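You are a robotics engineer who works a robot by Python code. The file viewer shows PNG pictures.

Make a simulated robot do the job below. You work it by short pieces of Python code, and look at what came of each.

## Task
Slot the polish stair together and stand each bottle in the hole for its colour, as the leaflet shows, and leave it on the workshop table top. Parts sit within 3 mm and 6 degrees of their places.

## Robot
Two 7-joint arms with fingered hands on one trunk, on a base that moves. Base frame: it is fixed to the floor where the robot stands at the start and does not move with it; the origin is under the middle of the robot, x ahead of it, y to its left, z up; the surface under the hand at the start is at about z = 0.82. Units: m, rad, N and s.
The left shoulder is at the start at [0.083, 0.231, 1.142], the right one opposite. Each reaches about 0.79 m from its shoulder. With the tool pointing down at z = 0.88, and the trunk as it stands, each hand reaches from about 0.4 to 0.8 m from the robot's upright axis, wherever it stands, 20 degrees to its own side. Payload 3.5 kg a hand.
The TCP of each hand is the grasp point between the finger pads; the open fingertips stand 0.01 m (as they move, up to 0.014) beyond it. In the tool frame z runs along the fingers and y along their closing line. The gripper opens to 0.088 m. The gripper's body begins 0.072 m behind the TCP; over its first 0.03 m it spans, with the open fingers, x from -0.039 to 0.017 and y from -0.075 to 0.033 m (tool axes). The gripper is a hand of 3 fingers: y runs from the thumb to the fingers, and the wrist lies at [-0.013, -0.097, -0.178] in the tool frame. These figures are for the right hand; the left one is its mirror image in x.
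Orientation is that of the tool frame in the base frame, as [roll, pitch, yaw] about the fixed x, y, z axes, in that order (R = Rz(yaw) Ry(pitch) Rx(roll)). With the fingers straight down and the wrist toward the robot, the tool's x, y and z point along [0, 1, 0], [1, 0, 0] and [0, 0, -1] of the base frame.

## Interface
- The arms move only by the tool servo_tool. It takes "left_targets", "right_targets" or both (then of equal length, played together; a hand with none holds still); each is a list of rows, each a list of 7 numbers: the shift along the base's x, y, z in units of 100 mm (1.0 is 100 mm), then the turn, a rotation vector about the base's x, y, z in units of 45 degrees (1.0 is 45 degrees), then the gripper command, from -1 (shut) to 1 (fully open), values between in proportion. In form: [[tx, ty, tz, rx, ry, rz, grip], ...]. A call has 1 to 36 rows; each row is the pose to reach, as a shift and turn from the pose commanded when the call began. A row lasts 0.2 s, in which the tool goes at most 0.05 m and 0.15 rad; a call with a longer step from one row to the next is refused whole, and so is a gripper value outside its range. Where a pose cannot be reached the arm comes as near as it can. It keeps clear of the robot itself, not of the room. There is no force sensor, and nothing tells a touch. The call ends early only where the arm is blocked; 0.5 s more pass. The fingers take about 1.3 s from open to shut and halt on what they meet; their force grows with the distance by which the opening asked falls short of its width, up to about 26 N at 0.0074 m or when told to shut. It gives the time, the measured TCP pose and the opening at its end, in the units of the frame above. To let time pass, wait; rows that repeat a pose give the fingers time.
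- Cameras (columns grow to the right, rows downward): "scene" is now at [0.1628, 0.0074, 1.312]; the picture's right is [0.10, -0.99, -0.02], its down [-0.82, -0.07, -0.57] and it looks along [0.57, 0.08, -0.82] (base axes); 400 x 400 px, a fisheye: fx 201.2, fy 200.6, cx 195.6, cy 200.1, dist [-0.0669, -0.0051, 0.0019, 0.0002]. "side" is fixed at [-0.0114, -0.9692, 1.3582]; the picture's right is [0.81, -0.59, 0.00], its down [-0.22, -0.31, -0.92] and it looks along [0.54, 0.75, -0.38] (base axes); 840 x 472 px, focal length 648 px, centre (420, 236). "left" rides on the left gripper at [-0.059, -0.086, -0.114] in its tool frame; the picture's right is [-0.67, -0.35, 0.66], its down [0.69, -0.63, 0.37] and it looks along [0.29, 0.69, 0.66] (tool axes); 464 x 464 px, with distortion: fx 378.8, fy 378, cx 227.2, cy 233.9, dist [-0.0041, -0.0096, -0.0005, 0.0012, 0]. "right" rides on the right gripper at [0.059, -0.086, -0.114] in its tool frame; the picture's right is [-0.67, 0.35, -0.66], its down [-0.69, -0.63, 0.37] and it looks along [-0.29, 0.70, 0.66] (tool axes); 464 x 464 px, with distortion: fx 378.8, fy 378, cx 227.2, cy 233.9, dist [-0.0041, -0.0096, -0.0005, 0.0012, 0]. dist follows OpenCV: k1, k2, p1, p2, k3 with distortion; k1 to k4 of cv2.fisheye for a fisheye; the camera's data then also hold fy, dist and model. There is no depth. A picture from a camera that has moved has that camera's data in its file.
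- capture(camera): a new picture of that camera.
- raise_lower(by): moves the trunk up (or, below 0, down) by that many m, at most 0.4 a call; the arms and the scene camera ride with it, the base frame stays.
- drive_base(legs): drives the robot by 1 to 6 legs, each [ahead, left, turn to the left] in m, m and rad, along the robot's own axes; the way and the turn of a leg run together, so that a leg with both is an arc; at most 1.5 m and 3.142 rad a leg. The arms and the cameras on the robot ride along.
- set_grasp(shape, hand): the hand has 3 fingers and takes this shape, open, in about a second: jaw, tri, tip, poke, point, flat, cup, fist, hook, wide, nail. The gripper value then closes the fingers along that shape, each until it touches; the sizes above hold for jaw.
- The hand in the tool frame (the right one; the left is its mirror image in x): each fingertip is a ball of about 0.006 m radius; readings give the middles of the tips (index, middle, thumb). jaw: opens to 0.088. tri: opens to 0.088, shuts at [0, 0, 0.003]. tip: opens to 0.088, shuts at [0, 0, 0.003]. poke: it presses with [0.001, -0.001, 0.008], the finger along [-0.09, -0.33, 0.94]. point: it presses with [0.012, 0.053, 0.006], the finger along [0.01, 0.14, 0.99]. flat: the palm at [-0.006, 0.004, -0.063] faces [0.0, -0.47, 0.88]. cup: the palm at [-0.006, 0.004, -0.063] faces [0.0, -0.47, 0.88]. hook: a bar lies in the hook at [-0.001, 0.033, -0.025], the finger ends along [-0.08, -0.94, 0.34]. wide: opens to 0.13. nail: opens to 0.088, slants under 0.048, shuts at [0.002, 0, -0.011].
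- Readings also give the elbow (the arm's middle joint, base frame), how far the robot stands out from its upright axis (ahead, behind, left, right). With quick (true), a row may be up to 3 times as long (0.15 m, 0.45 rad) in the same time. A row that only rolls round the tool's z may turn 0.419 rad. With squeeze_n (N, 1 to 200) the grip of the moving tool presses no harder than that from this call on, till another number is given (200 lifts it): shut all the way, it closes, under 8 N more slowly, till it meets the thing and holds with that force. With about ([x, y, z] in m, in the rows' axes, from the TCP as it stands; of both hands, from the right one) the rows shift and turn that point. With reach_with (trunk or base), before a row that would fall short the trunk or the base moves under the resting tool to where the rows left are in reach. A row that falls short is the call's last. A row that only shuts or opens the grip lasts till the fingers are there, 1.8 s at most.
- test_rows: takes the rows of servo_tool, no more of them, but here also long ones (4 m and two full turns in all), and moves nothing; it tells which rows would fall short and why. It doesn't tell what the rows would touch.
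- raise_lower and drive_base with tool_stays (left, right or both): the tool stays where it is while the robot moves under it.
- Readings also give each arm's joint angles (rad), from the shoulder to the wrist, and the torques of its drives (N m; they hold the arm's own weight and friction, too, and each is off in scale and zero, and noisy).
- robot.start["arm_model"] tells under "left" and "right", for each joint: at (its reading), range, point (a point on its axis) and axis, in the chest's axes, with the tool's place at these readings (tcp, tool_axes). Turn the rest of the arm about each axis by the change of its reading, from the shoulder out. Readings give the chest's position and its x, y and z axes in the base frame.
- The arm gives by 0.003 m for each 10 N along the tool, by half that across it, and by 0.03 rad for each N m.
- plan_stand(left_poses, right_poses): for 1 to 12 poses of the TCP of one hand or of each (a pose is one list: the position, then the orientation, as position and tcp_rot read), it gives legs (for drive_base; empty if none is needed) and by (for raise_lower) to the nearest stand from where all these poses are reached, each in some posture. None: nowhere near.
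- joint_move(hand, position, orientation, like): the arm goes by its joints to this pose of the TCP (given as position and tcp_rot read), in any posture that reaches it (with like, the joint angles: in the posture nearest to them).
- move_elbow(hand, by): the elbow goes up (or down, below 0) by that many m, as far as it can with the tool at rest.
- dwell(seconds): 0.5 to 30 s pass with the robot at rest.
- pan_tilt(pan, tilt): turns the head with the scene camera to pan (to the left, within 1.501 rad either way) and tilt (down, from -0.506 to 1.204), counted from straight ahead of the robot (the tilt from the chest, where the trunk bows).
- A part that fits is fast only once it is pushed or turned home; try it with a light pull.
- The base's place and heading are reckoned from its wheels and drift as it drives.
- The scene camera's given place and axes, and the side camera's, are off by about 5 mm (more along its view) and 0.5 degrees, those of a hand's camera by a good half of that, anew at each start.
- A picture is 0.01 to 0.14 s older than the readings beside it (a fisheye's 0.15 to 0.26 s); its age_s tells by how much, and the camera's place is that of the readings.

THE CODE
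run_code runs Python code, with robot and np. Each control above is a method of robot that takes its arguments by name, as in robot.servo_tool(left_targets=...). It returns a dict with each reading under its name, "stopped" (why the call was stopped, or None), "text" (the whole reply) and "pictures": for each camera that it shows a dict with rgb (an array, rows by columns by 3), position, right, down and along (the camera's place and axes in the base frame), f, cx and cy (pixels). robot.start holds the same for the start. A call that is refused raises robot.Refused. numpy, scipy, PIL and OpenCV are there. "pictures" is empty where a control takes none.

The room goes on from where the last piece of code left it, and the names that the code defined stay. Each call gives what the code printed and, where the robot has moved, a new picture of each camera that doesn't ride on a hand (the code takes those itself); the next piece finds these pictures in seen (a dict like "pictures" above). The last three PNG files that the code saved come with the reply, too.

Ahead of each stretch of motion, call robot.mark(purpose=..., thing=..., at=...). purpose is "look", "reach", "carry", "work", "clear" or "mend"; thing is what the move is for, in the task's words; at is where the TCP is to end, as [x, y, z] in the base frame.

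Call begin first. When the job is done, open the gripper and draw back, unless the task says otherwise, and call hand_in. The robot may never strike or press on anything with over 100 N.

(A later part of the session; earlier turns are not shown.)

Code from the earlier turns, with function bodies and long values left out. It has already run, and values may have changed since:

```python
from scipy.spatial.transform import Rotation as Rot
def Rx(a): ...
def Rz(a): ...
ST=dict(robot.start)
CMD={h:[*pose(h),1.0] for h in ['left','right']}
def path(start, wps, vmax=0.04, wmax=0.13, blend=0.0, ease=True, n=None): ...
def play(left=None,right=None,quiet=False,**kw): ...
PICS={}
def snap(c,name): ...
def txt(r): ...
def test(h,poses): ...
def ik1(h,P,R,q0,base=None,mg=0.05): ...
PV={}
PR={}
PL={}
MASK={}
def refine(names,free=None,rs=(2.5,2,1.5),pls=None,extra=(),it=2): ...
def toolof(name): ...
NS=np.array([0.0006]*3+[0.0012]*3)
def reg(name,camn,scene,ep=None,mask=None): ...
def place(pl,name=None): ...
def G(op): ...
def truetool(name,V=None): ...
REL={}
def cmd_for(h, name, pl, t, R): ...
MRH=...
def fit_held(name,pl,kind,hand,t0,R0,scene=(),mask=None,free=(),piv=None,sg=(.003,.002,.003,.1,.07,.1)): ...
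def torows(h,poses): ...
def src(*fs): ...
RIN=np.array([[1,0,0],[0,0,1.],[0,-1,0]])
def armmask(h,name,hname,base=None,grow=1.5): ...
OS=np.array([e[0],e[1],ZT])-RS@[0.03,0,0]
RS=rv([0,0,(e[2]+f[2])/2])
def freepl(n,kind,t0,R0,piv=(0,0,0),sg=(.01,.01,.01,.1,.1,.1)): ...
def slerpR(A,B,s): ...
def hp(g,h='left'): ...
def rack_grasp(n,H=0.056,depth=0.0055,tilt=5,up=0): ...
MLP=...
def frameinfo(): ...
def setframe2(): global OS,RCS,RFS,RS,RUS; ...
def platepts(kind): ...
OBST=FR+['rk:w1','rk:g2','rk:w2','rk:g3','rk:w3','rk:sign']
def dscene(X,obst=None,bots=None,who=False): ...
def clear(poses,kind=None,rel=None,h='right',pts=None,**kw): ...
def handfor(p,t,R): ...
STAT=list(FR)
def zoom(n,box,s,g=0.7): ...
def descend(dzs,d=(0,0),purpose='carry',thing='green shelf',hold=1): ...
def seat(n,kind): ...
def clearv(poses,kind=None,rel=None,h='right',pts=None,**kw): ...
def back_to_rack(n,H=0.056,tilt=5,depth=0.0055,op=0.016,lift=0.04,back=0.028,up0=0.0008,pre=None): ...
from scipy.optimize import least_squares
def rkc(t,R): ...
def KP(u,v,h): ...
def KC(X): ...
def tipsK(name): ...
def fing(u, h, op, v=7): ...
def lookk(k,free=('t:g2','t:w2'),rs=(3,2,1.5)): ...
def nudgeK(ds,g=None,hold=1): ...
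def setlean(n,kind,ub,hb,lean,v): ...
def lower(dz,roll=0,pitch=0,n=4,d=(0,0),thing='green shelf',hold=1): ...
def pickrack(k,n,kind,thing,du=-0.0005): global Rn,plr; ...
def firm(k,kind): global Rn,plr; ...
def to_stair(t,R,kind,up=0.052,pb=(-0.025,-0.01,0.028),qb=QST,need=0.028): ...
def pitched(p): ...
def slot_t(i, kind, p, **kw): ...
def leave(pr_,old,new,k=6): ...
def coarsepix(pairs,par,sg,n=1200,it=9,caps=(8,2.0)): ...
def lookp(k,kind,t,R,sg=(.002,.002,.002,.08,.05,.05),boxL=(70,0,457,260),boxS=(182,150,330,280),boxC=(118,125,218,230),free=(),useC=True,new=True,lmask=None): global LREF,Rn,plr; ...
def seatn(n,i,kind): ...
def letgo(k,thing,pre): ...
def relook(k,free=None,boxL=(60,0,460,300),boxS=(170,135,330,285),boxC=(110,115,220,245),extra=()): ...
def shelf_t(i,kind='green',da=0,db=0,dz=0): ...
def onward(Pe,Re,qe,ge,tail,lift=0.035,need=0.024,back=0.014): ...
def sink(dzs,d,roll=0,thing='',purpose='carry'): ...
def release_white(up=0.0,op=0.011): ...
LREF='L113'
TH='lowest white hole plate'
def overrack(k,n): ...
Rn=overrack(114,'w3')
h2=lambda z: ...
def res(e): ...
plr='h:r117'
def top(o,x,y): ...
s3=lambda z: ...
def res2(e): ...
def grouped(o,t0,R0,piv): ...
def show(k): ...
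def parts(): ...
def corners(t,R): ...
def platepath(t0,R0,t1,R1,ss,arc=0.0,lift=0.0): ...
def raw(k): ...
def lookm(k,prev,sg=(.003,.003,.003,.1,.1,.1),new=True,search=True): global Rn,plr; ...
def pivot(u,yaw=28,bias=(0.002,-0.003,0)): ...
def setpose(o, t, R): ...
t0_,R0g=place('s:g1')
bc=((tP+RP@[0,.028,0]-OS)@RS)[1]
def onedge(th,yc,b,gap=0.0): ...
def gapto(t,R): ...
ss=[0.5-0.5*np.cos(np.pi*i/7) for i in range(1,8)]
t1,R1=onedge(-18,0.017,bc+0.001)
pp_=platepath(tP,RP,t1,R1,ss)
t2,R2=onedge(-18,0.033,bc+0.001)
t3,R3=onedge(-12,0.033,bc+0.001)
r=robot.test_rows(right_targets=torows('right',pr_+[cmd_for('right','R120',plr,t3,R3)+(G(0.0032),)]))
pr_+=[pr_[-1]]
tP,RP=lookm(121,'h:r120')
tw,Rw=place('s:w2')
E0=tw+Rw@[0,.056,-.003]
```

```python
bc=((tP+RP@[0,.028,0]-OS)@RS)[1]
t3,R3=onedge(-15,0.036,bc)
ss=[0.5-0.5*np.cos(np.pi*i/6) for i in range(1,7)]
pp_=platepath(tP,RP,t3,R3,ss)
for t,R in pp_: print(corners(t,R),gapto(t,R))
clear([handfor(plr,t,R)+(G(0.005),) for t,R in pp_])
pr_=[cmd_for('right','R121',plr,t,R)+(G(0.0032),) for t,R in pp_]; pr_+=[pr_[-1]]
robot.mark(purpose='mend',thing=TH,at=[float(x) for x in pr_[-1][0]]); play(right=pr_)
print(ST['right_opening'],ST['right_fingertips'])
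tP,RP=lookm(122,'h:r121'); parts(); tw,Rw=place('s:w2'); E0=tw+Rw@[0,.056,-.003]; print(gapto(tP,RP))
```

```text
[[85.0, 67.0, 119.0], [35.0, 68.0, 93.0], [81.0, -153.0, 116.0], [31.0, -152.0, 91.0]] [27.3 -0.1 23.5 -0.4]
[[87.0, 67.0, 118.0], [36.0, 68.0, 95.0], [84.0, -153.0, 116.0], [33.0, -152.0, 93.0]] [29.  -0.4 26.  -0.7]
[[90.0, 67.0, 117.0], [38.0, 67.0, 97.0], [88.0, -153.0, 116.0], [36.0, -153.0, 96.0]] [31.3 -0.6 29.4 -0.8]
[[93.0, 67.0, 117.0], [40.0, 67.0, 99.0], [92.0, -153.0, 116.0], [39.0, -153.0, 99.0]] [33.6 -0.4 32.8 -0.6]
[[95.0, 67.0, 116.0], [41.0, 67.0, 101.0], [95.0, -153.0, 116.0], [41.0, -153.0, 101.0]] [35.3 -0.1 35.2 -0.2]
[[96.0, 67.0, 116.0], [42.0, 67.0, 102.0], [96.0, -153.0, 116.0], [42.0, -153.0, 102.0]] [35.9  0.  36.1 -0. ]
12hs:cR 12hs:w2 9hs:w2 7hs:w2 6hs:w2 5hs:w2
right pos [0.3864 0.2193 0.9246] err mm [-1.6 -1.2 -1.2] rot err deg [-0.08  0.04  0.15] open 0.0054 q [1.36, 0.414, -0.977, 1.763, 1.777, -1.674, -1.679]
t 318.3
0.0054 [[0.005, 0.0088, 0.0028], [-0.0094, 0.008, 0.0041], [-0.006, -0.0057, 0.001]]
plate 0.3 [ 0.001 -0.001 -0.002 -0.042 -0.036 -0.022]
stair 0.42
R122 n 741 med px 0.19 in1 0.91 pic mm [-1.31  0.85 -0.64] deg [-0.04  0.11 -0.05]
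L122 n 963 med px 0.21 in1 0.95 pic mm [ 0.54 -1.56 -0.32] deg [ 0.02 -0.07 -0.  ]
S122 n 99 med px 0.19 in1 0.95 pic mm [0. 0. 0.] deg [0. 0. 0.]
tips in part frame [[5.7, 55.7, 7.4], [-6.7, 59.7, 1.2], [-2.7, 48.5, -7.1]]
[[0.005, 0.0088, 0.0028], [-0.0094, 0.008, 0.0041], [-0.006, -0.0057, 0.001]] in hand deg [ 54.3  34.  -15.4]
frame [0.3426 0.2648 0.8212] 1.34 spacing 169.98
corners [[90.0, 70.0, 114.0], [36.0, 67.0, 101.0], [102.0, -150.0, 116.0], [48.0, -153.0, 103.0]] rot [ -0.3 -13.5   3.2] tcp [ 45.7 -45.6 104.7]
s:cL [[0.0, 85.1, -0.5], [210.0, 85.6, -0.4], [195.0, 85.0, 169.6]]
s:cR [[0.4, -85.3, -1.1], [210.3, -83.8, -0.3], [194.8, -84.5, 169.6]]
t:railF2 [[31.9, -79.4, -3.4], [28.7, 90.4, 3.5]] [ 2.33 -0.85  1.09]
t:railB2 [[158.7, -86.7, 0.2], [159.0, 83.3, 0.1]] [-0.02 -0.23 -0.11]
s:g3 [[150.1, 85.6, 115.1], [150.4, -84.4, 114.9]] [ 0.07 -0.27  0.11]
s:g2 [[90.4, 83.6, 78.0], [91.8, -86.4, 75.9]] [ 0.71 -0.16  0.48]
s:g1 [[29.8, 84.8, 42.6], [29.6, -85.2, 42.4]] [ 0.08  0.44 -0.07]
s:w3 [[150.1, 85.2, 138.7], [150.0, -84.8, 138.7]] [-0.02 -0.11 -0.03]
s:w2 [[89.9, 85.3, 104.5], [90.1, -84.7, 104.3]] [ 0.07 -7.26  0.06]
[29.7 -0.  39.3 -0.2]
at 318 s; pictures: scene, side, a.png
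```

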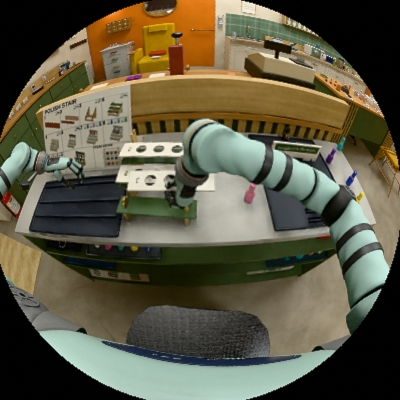

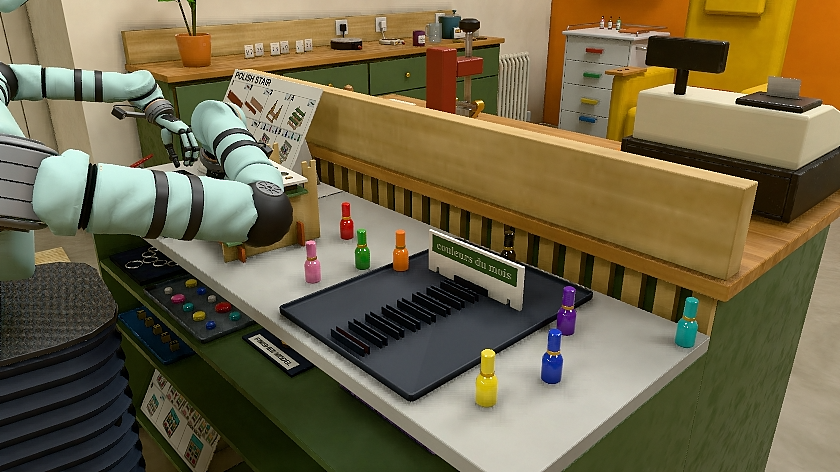

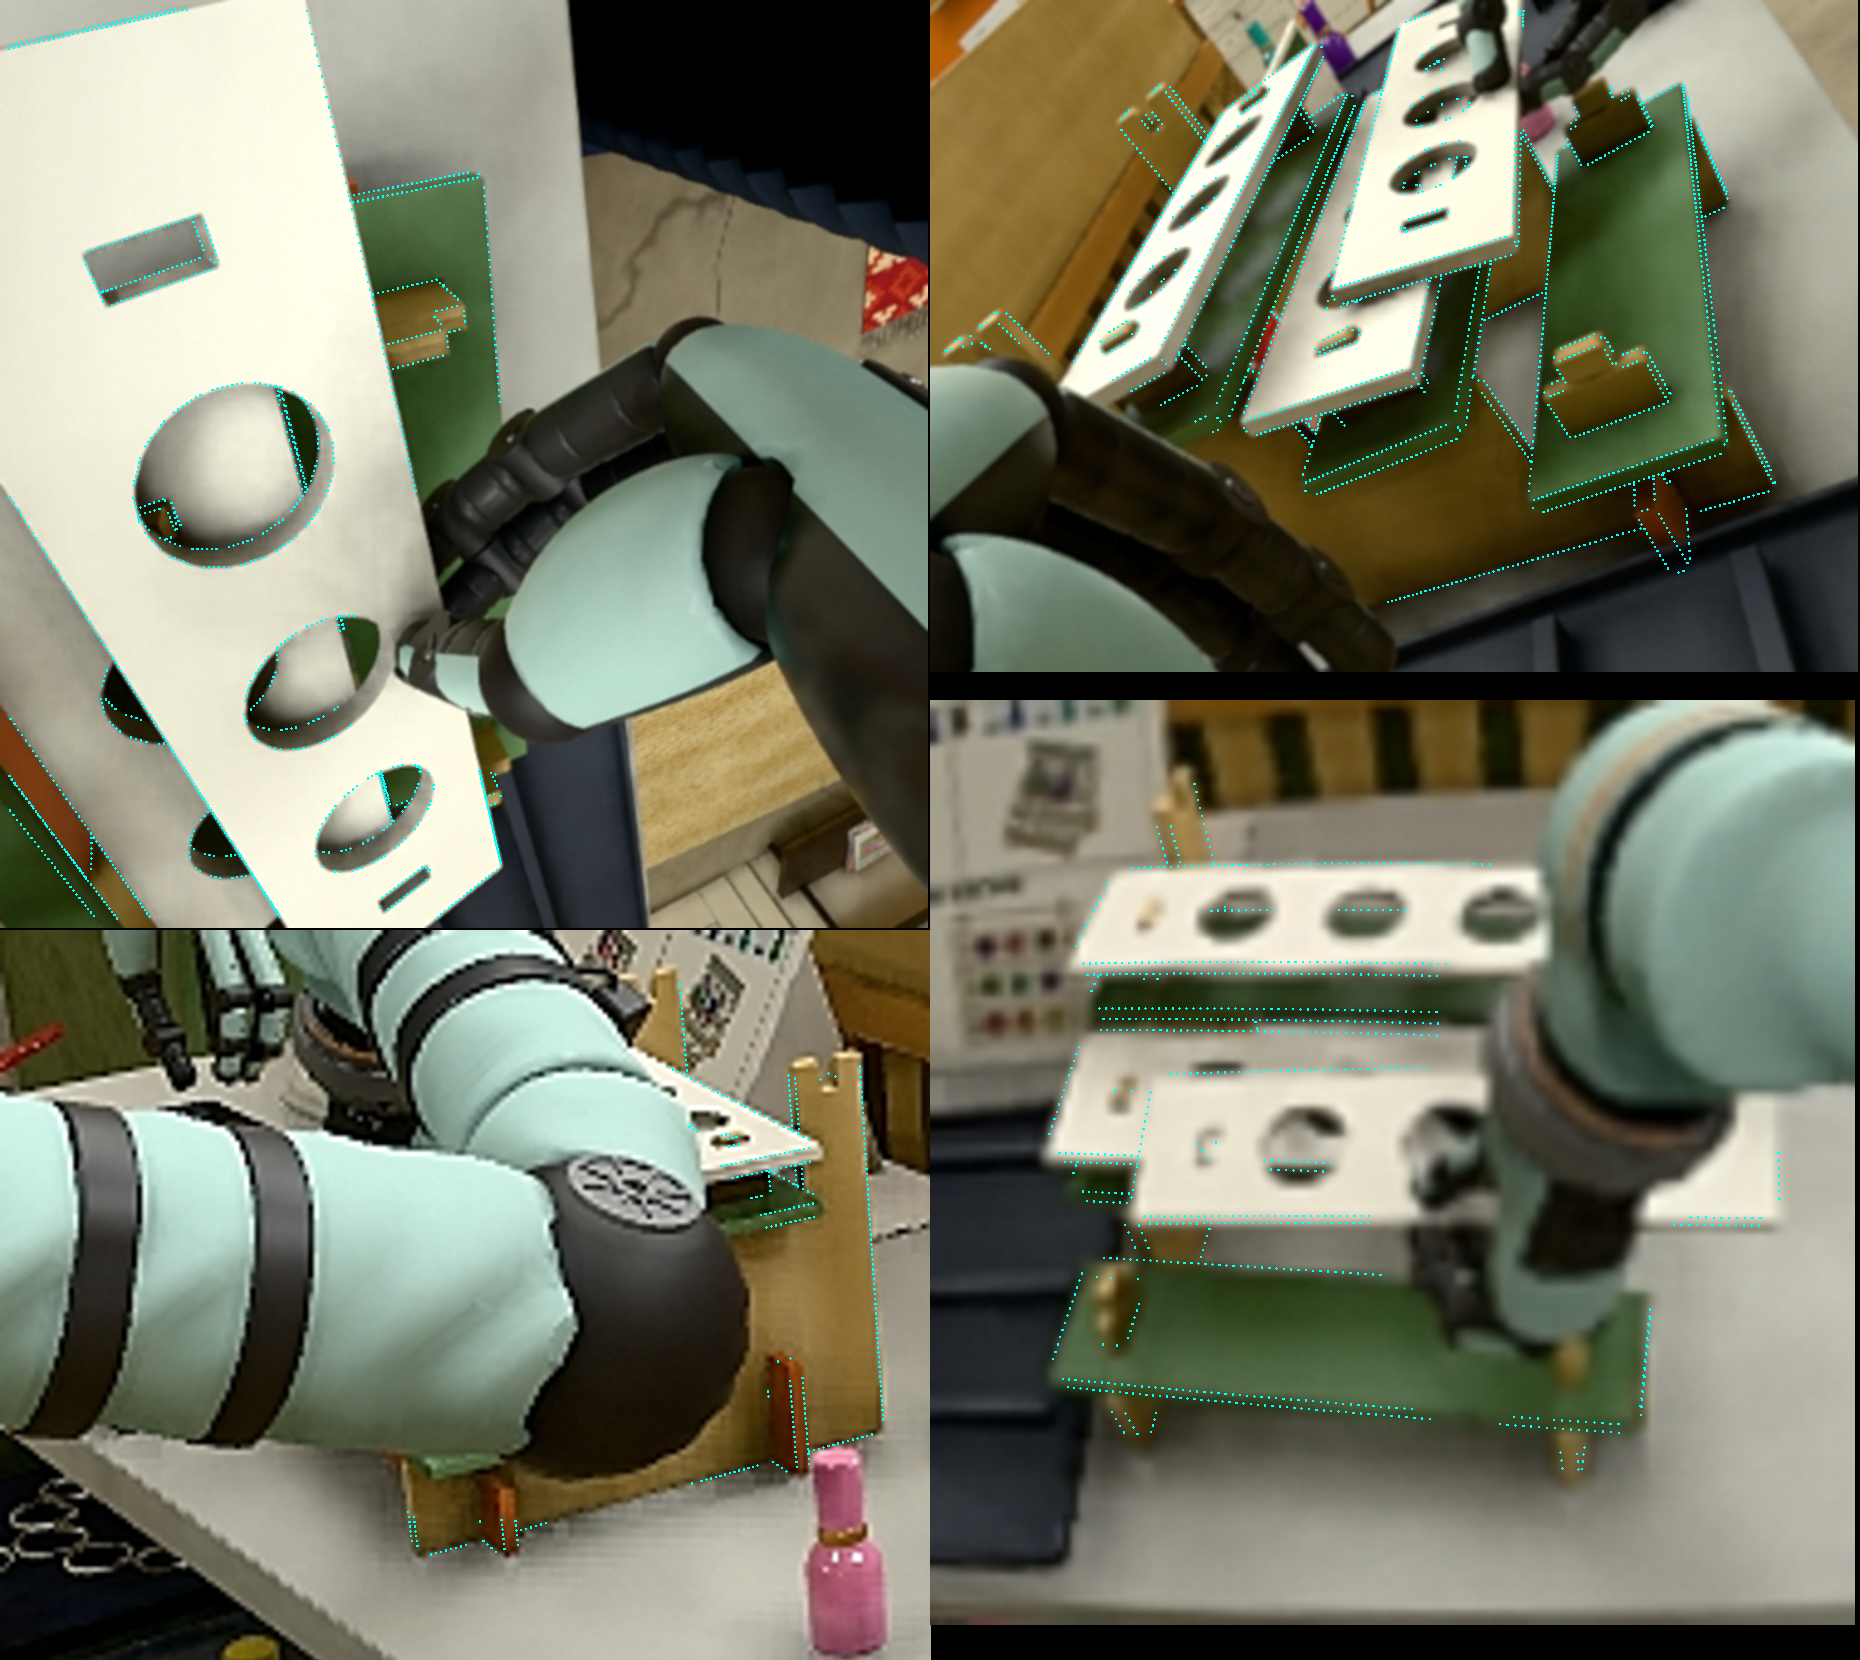

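```python
for k in (101,102,104,105,109,110,112,116):
    p='h:r%d'%k
    if p in REL:
        t_,R_=REL[p](PV); tp=np.array(PICS['R%d'%k]['st']['right_fingertips'])
        print(k,((tp-t_)@R_*1e3).round(1).tolist(),np.degrees(Rot.from_matrix(R_@RIN.T).as_rotvec()).round(1),(t_+R_@[0,.056,0]).round(4),'tool z',(RS.T@toolof('R%d'%k)[1][:,2]).round(2),np.round(PICS['R%d'%k]['st']['right_joint angles'],2))
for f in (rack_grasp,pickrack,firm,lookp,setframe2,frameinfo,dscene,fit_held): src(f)
```

```text
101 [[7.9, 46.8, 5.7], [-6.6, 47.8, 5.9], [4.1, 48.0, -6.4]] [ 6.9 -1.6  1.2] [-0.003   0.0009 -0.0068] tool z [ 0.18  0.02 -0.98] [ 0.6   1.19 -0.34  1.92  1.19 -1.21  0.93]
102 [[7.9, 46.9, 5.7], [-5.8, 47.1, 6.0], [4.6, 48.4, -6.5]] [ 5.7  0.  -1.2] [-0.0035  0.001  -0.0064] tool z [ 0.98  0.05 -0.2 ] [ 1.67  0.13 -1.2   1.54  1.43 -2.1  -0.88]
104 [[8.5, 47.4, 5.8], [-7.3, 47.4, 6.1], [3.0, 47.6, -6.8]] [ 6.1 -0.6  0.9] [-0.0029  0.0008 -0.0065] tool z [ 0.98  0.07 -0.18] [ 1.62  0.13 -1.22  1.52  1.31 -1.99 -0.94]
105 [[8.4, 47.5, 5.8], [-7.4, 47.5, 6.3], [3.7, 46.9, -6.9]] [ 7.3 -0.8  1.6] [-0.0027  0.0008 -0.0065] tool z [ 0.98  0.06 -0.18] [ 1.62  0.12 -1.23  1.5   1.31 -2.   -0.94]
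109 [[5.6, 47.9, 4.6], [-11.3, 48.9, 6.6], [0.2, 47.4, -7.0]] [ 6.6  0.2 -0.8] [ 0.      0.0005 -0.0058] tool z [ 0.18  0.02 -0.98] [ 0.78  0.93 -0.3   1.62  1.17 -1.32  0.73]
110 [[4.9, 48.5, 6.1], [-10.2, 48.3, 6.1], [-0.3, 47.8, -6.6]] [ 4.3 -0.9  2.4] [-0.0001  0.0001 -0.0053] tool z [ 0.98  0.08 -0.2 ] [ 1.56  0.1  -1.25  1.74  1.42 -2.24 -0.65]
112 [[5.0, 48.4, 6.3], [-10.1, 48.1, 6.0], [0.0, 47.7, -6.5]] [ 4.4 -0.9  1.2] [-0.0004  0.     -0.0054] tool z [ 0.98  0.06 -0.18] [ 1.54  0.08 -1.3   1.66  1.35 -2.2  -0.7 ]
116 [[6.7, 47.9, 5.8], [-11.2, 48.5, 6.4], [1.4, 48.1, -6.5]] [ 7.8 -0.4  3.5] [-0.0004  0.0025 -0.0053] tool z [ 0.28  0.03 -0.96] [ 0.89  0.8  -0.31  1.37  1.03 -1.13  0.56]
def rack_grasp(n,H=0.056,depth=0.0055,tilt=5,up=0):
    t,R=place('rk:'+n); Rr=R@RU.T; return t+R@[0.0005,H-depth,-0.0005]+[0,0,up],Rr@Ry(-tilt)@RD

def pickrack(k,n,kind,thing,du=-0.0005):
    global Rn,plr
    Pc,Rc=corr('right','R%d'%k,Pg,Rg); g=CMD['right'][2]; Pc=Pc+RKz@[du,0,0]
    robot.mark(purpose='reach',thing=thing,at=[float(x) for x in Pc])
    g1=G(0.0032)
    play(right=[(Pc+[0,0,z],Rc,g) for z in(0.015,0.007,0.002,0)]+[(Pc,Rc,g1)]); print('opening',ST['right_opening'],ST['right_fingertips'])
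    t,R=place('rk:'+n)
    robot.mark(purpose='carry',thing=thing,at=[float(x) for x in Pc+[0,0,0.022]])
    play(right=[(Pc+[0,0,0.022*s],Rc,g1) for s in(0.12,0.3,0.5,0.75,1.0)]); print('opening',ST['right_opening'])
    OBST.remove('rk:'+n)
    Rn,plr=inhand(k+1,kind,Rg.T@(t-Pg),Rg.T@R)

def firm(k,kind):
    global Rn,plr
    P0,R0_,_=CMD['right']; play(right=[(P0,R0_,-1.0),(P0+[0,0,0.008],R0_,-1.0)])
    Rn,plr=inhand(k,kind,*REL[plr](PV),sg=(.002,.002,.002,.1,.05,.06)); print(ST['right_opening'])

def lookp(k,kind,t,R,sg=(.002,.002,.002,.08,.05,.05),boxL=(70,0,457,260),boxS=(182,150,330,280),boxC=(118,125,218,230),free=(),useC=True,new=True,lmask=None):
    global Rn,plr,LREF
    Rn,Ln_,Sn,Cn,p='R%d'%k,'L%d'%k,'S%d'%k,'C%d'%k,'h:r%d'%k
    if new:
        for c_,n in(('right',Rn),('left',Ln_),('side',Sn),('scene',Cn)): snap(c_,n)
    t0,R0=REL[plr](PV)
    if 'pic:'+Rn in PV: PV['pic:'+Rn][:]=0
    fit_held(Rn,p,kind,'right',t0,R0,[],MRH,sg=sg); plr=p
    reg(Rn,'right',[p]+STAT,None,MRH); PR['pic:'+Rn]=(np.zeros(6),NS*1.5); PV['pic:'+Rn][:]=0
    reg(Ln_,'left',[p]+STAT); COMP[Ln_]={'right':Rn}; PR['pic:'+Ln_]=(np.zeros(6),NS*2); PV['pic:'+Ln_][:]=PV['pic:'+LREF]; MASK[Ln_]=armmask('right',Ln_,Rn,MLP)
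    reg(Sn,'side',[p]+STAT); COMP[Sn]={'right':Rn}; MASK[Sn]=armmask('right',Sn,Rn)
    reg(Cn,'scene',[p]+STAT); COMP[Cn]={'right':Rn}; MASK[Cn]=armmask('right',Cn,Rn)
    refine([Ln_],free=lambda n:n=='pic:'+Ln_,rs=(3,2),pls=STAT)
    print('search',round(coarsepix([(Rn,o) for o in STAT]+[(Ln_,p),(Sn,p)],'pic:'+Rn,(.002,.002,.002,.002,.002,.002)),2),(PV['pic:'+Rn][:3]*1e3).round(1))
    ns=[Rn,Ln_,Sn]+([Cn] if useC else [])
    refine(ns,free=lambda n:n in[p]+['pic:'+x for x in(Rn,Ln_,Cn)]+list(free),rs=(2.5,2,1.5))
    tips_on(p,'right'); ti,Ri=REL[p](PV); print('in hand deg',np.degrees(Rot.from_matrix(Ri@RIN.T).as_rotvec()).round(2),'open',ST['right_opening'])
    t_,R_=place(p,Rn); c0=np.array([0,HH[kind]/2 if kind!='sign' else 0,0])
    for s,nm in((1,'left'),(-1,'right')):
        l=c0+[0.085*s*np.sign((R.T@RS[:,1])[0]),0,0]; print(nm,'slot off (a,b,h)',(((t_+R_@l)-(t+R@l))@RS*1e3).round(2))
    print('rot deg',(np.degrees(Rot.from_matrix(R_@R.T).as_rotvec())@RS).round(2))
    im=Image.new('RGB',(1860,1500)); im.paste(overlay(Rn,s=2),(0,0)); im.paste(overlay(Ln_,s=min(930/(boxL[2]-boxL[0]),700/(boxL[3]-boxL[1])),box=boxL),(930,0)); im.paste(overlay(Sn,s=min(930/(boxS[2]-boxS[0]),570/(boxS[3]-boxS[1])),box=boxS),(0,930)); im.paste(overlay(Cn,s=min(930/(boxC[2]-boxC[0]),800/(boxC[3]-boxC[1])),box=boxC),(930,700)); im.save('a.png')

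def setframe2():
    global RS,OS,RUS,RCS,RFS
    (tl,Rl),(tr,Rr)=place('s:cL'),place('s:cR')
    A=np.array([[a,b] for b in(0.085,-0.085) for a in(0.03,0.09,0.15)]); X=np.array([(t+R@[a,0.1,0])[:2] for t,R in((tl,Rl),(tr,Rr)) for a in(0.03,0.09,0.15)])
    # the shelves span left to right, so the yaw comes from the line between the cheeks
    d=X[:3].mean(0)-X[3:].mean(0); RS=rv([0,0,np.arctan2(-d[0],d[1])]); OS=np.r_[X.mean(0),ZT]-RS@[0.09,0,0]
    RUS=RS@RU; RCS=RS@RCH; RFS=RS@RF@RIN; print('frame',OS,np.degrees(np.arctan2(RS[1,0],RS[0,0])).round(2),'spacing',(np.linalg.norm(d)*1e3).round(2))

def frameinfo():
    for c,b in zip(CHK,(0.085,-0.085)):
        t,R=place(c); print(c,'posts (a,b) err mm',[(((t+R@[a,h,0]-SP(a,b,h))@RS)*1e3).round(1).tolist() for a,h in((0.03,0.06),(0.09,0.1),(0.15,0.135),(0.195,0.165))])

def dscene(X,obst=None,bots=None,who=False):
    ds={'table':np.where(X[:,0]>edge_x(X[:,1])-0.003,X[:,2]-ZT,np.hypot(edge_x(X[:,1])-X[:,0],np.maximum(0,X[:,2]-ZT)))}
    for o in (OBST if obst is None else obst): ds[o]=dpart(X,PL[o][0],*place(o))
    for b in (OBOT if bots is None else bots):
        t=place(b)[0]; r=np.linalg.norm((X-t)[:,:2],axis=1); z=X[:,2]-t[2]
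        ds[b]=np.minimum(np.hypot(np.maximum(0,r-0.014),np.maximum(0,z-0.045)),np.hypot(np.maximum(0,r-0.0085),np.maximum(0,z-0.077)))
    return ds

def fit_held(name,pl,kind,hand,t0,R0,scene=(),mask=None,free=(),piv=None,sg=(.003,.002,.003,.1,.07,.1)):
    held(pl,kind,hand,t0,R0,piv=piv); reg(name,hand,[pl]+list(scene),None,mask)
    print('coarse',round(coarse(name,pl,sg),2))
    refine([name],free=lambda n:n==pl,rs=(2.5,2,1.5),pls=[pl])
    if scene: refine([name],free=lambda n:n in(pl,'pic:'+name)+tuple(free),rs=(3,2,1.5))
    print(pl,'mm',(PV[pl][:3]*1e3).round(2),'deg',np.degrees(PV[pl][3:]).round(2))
at 318 s; pictures: none, as the robot has not moved
```

```python
setpose('s:g2',(place('s:g3')[0]+place('s:g1')[0])/2,RFS)
freepl('f:w1','white',tP,RP,(0,0.028,0),sg=(.003,.003,.003,.03,.1,.03))
def edgegrasp(t,R,tilt=7,back=0.0,depth=0.0065):
    Rh=R@(Rx(tilt)@RIN).T; return t+R@[0,0.056-depth+back,0.0002],Rh
tq,Rq=onedge(-10,0.035,-0.0415); Rq=Rz(2.5)@Rq; tq=tP+RP@[0,.035,0]-Rq@[0,.035,0]
Pe,Re=edgegrasp(tq,Rq,back=0.020); print(((Pe-OS)@RS*1e3).round(1),(RS.T@Re).round(2).T)
P0,R0_,_=CMD['right']; Pt,Rt=truetool('R122'); off=P0-Pt; print(off)
g=G(0.018)
w=[(Pt+RS@[-0.012,-0.002,0.004],slerpR(R0_,Re,0.12),g,0.008),(Pe+RS@[-0.002,0,0.003],slerpR(R0_,Re,0.7),g),(Pe,Re,g)]
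pa=[(Pt,R0_,g)]+path((Pt,R0_,g),w,blend=0.8,wmax=0.12)
clear(pa,obst=OBST); clear(pa,obst=['f:w1'],bots=[])
pr_=[(p+off,r,g_) for p,r,g_ in pa]; pr_+=[pr_[-1]]
r=robot.test_rows(right_targets=torows('right',pr_)); print(txt(r),len(pr_))
q=ST['right_joint angles']
for p in pr_[1::2]:
    q,e=ik1('right',p[0],p[1],q); print(np.round(q,2),round(e,5))
print([ (j['range']) for j in robot.start['arm_model']['right']['joints']] if 'joints' in robot.start['arm_model']['right'] else robot.start['arm_model']['right'].keys())
```

```text
[ 28.  -43.1 100.6] [[ 0.04 -1.   -0.  ]
 [ 0.05  0.   -1.  ]
 [ 1.    0.04  0.05]]
[-0.0012  0.0002 -0.0001]
6hs:w2 8hs:w2 15hs:w2 19hs:w2 21hs:w2 23hs:w2 23hs:g1 19hs:g1 15hs:g1 11hs:g1 7hs:g1 5hs:g1
2hf:w1 2hf:w1 5hf:w1 8hf:w1 8hf:w1 9hf:w1 9hf:w1 10hf:w1 11hf:w1 11hf:w1 10hf:w1 10hf:w1
every row is in reach 13
[ 1.36  0.42 -0.98  1.78  1.75 -1.67 -1.66] 0.0
[ 1.38  0.42 -1.06  1.9   1.58 -1.69 -1.43] 0.0
[ 1.43  0.38 -1.18  1.97  1.37 -1.79 -1.14] 0.0
[ 1.47  0.29 -1.3   1.98  1.25 -1.97 -0.84] 0.0
[ 1.5   0.18 -1.41  1.91  1.2  -2.21 -0.56] 0.0
[ 1.5   0.11 -1.47  1.84  1.21 -2.37 -0.4 ] 0.0
dict_keys(['at', 'range', 'point', 'axis', 'slides', 'tcp', 'tool_axes'])
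at 318 s; pictures: scene, side
```

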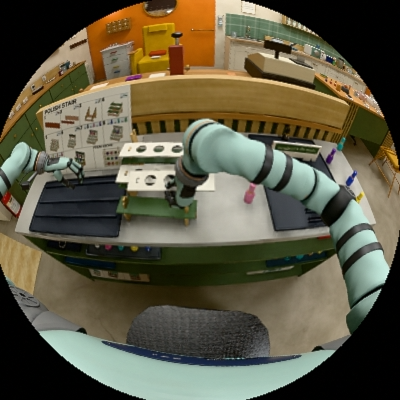

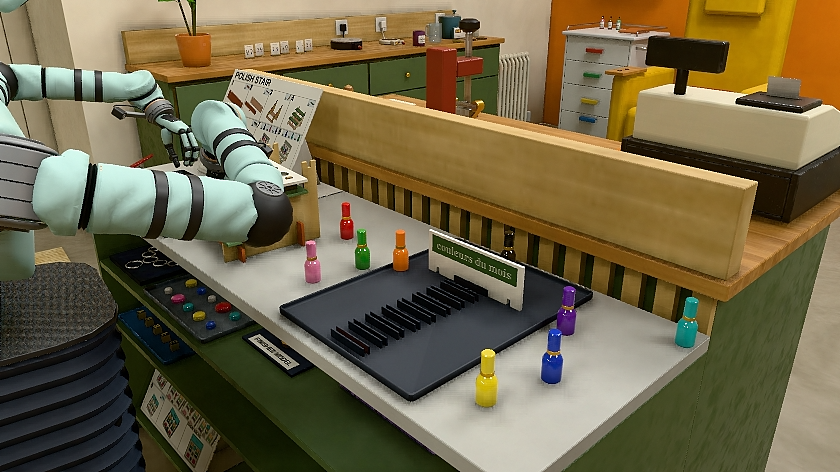

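```python
Pe,Re=edgegrasp(tq,Rq,tilt=10,back=0.018); Pe=Pe+[0,0,0.002]
g=G(0.017)
w=[(Pt+RS@[-0.012,-0.002,0.004],slerpR(R0_,Re,0.12),g,0.008),(Pe+RS@[-0.002,0,0.002],slerpR(R0_,Re,0.7),g),(Pe,Re,g)]
pa=[(Pt,R0_,g)]+path((Pt,R0_,g),w,blend=0.8,wmax=0.12)
clear(pa,obst=OBST); clear(pa,obst=['f:w1'],bots=[])
pr_=[(P0,R0_,g)]+[(p+off,r,g_) for p,r,g_ in pa[1:]]; pr_+=[pr_[-1]]
robot.mark(purpose='mend',thing=TH,at=[float(x) for x in pr_[-1][0]]); play(right=pr_)
print(ST['right_fingertips'])
def lookf(k,objs,search=(),sg=(.002,.002,.002,.02,.06,.02),new=True,freeS=True):
    global Rn
    Rn,Ln_,Sn,Cn='R%d'%k,'L%d'%k,'S%d'%k,'C%d'%k
    if new:
        for c_,n in(('right',Rn),('left',Ln_),('side',Sn),('scene',Cn)): snap(c_,n)
    reg(Rn,'right',objs,None,MRH); PR['pic:'+Rn]=(np.zeros(6),NS*1.5); PV['pic:'+Rn][:]=np.r_[-0.001,0.0008,-0.0006,0,0,0]
    reg(Ln_,'left',objs); PR['pic:'+Ln_]=(np.zeros(6),NS*2); PV['pic:'+Ln_][:]=PV['pic:'+LREF]; MASK[Ln_]=armmask('right',Ln_,Rn,MLP)
    reg(Sn,'side',objs); MASK[Sn]=armmask('right',Sn,Rn); reg(Cn,'scene',objs); MASK[Cn]=armmask('right',Cn,Rn)
    fixed=[o for o in objs if o not in search]
    refine([Ln_],free=lambda n:n=='pic:'+Ln_,rs=(3,2),pls=fixed)
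    for o in search: print(o,round(coarsepix([(Ln_,o),(Sn,o)],o,sg),2))
    print('R',round(coarsepix([(Rn,o) for o in objs],'pic:'+Rn,(.002,.002,.002,.002,.002,.002)),2))
    for o in list(search)+STAT+['stair']: PR[o]=(PV[o].copy(),PR[o][1])
    refine([Rn,Ln_,Sn],free=lambda n:n in list(search)+['pic:'+Rn,'pic:'+Ln_]+(['stair'] if freeS else []),rs=(2.5,2,1.5)); show(k)
LREF='L122'
lookf(123,STAT+['f:w1'],['f:w1','s:w2']); parts()
tP,RP=place('f:w1'); print(corners(tP,RP),(np.degrees(Rot.from_matrix(RP@RFS.T).as_rotvec())@RS).round(1))
Pt,Rt=truetool(Rn); print('tips',((Pt+np.array(ST['right_fingertips'])@Rt.T-tP)@RP*1e3).round(1))
```

```text
6hs:w2 8hs:w2 14hs:w2 19hs:w2 21hs:w2 22hs:w2 24hs:w2 21hs:g1 18hs:g1 14hs:g1 11hs:g1 10hs:g1
1hf:w1 1hf:w1 5hf:w1 7hf:w1 8hf:w1 9hf:w1 9hf:w1 10hf:w1 10hf:w1 9hf:w1 8hf:w1 7hf:w1
right pos [0.3737 0.2238 0.9239] err mm [ 1.4  1.1 -0.2] rot err deg [-0.18  0.06 -0.01] open 0.0185 q [1.51, 0.115, -1.435, 1.838, 1.258, -2.347, -0.429]
t 321.9
[[0.0052, 0.0143, 0.0033], [-0.0091, 0.015, 0.0026], [-0.0004, -0.0144, 0.0023]]
L123 n 642 med px 0.25 in1 0.93 pic mm [ 0.5  -1.29 -0.55] deg [ 0.   -0.08  0.01]
f:w1 0.35
s:w2 0.27
R 0.34
R123 n 1209 med px 0.25 in1 0.95 pic mm [-1.07  0.6   0.09] deg [ 0.01  0.06 -0.01]
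L123 n 873 med px 0.21 in1 0.95 pic mm [ 0.14 -0.64 -0.38] deg [-0.06 -0.11  0.03]
S123 n 239 med px 0.19 in1 0.96 pic mm [0. 0. 0.] deg [0. 0. 0.]
s:cL [[0.3, 85.4, -0.6], [210.3, 85.6, -0.7], [195.4, 85.2, 169.3]]
s:cR [[0.4, -85.1, -0.9], [210.4, -83.8, -0.4], [195.0, -84.2, 169.6]]
t:railF2 [[32.0, -79.2, -3.3], [28.9, 90.6, 3.3]] [ 2.25 -0.8   1.03]
t:railB2 [[158.8, -86.6, 0.2], [159.3, 83.4, -0.1]] [-0.09 -0.18 -0.17]
s:g3 [[150.4, 85.8, 114.9], [150.6, -84.2, 114.9]] [-0.01 -0.22  0.05]
s:g2 [[90.3, 85.4, 78.6], [90.1, -84.6, 78.8]] [-0.07  0.05 -0.06]
s:g1 [[30.1, 85.0, 42.5], [29.7, -85.0, 42.5]] [ 0.01  0.49 -0.13]
s:w3 [[150.5, 85.5, 138.5], [150.2, -84.5, 138.7]] [-0.1  -0.06 -0.09]
s:w2 [[90.3, 85.6, 104.3], [90.2, -84.4, 104.3]] [ 0.01 -7.   -0.04]
[[91.0, 70.0, 114.0], [36.0, 67.0, 101.0], [103.0, -149.0, 116.0], [48.0, -152.0, 103.0]] [ -0.3 -12.9   3.1]
tips [[  3.9  65.8  11. ]
 [-10.4  66.5  11.5]
 [ -1.4  60.3 -17.2]]
at 322 s; pictures: scene, side, a.png
```

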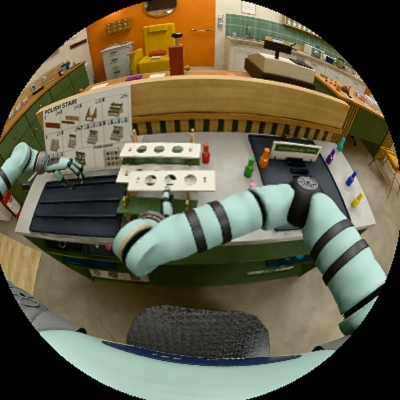

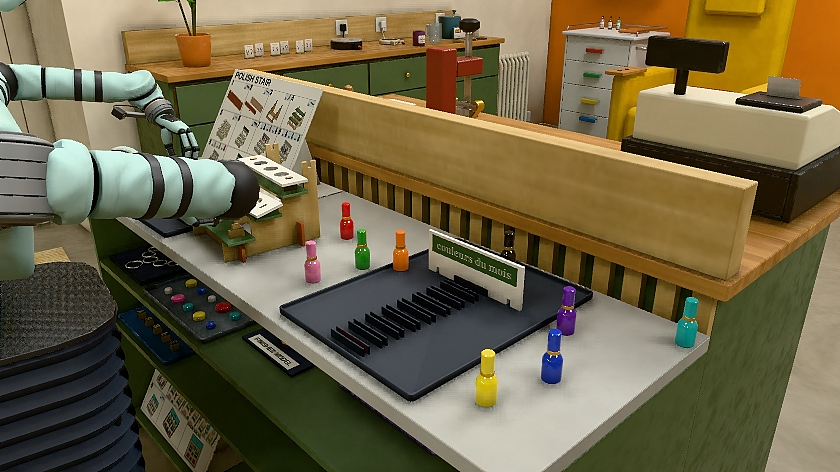

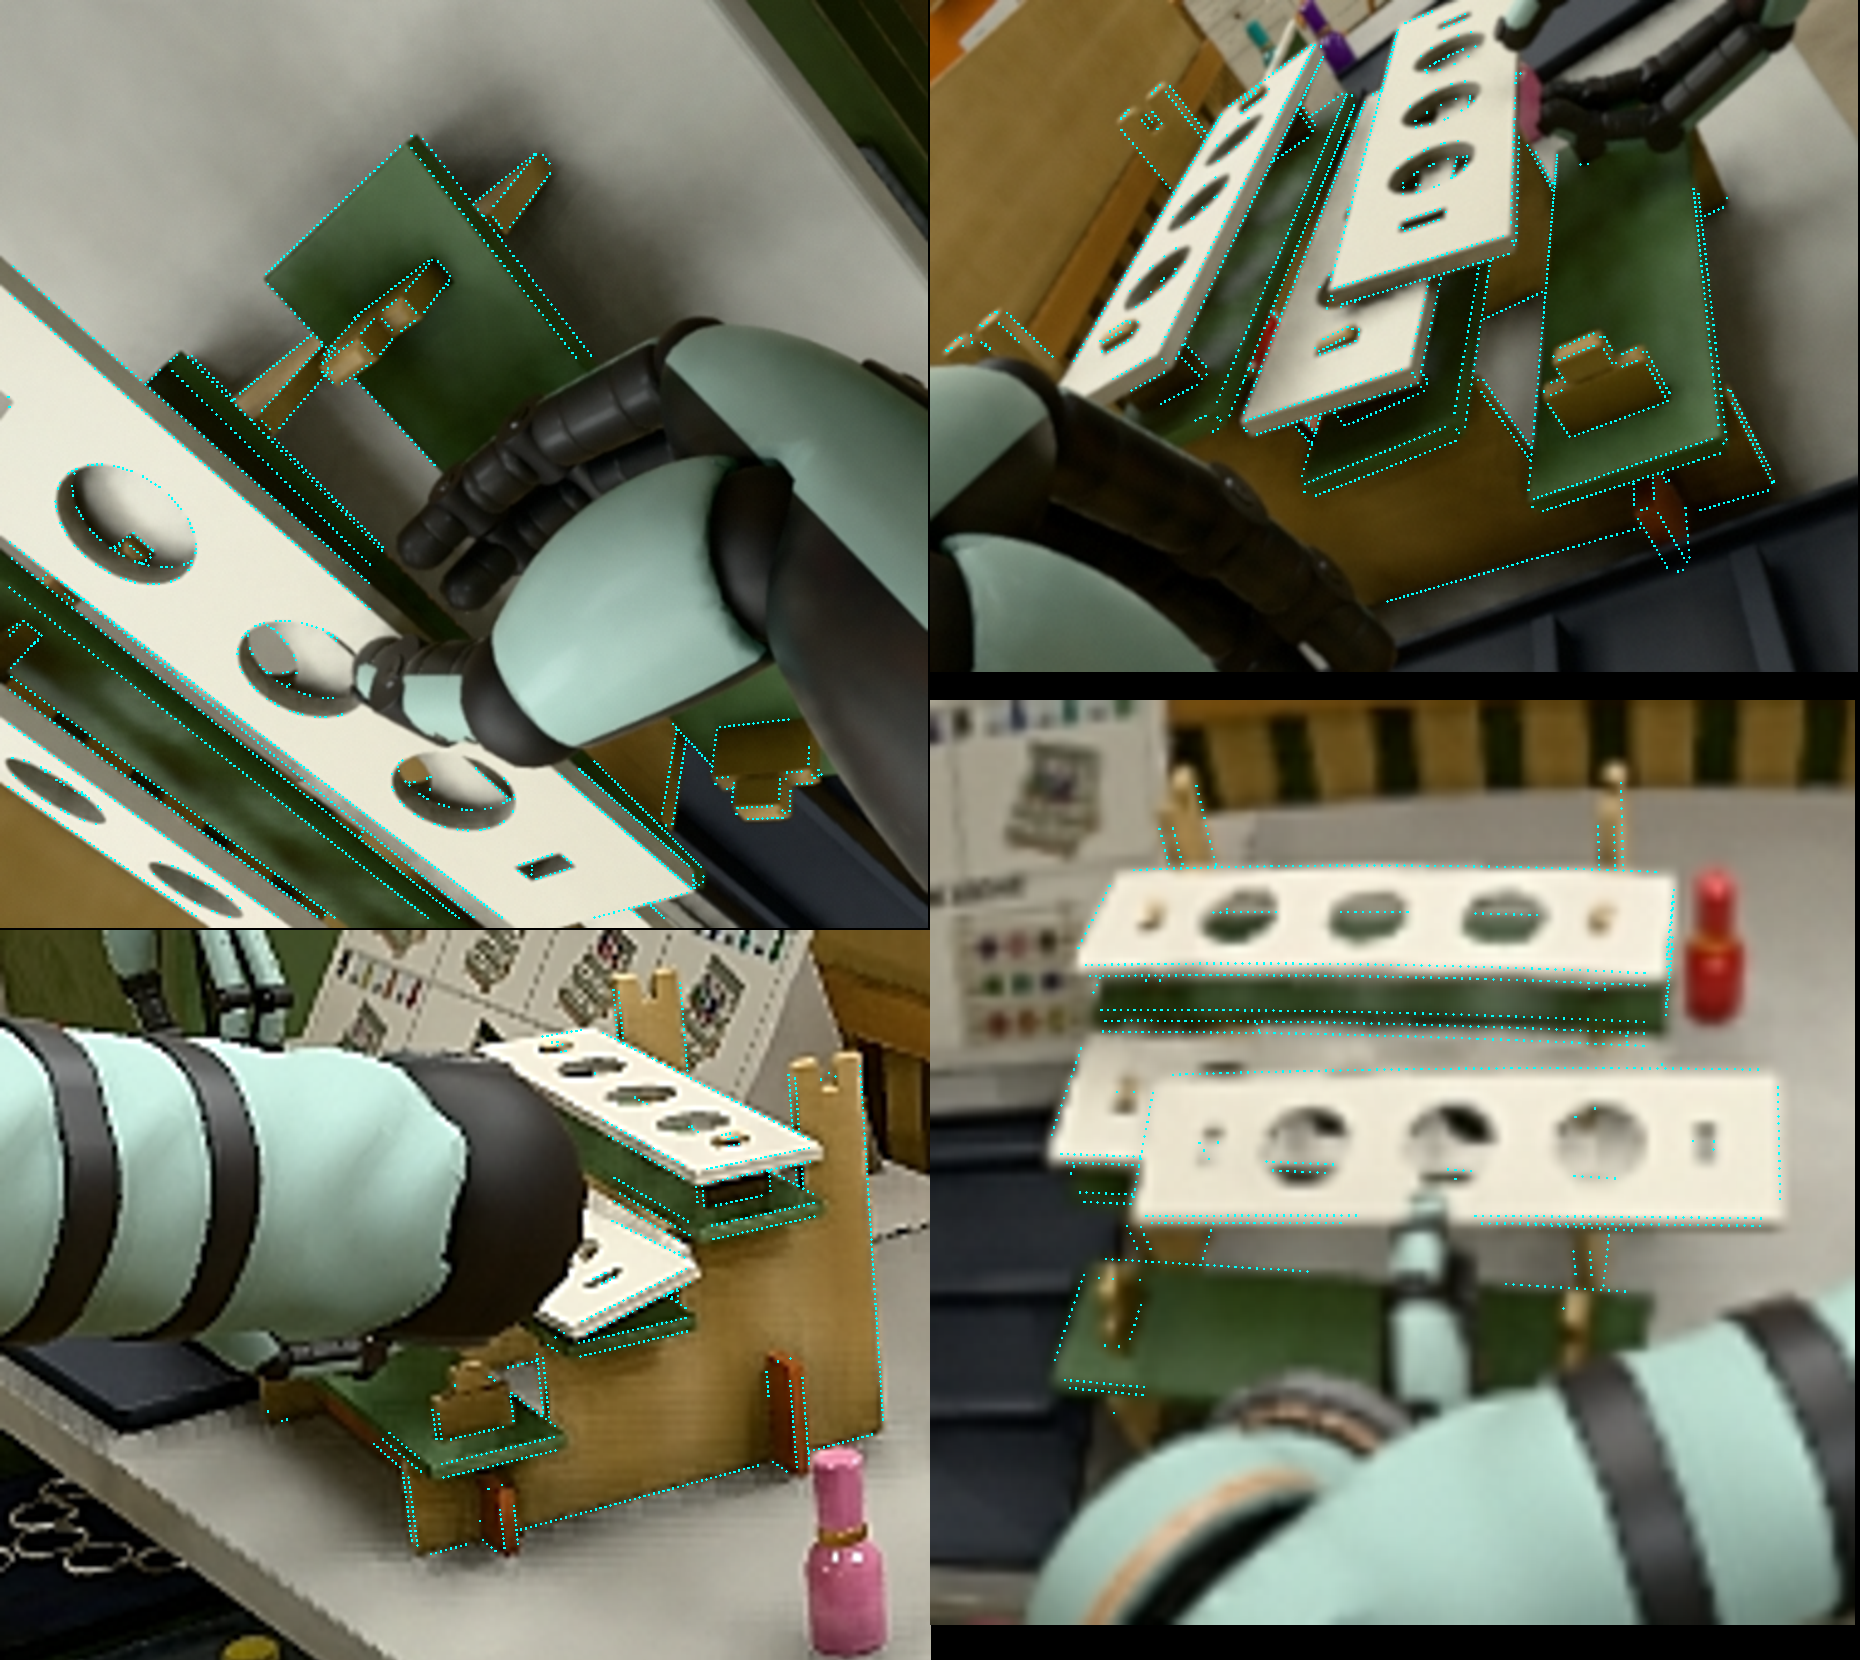

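```python
Pg,Rg=edgegrasp(tP,RP,tilt=11,depth=0.0066); Pg=Pg+RP@[0.001,0,0]
P0,R0_,g=CMD['right']; off=P0-Pt; dR=R0_@Rt.T; print(off,np.degrees(Rot.from_matrix(dR).as_rotvec()))
Pc,Rc=Pg+off*0.7,Rg
clear([(Pt+(Pg-Pt)*s,Rg,g) for s in(.3,.6,1)]); clear([(Pt+(Pg-Pt)*s,Rg,g) for s in(.3,.6,1)],obst=['f:w1'],bots=[])
pr_=[(P0+(Pc-P0)*s,slerpR(R0_,Rc,min(1,s*2)),g) for s in(0.2,0.55,0.85,1.0)]+[(Pc,Rc,g)]
robot.mark(purpose='mend',thing=TH,at=[float(x) for x in Pc]); play(right=pr_)
lookf(124,STAT+['f:w1'],['f:w1'],sg=(.001,.001,.001,.01,.02,.01))
tP,RP=place('f:w1'); Pt,Rt=truetool(Rn); print('tips',((Pt+np.array(ST['right_fingertips'])@Rt.T-tP)@RP*1e3).round(1),'tcp',((Pt-tP)@RP*1e3).round(1))
```

```text
[-0.0029 -0.0011 -0.0007] [0.1335 0.0403 0.0168]
9hs:g1 9hs:g1 6hs:g2
3hf:w1 3hf:w1 4hf:w1
right pos [0.3896 0.2211 0.9239] err mm [-0.6 -1.  -0.3] rot err deg [-0.07  0.27 -0.12] open 0.0185 q [1.52, 0.143, -1.454, 1.815, 1.183, -2.267, -0.499]
t 324.0
L124 n 763 med px 0.23 in1 0.93 pic mm [ 0.05 -0.66 -0.36] deg [-0.06 -0.13  0.03]
f:w1 0.37
R 0.33
R124 n 1241 med px 0.24 in1 0.94 pic mm [-2.48  0.74  1.01] deg [-0.05  0.15 -0.05]
L124 n 863 med px 0.23 in1 0.95 pic mm [ 0.48 -0.91 -0.4 ] deg [-0.04 -0.1   0.06]
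S124 n 228 med px 0.22 in1 0.95 pic mm [0. 0. 0.] deg [0. 0. 0.]
tips [[  8.5  49.   15.1]
 [ -5.8  49.8  15.6]
 [  2.8  44.5 -13.3]] tcp [ 3.2 49.5  0.4]
at 324 s; pictures: scene, side, a.png
```

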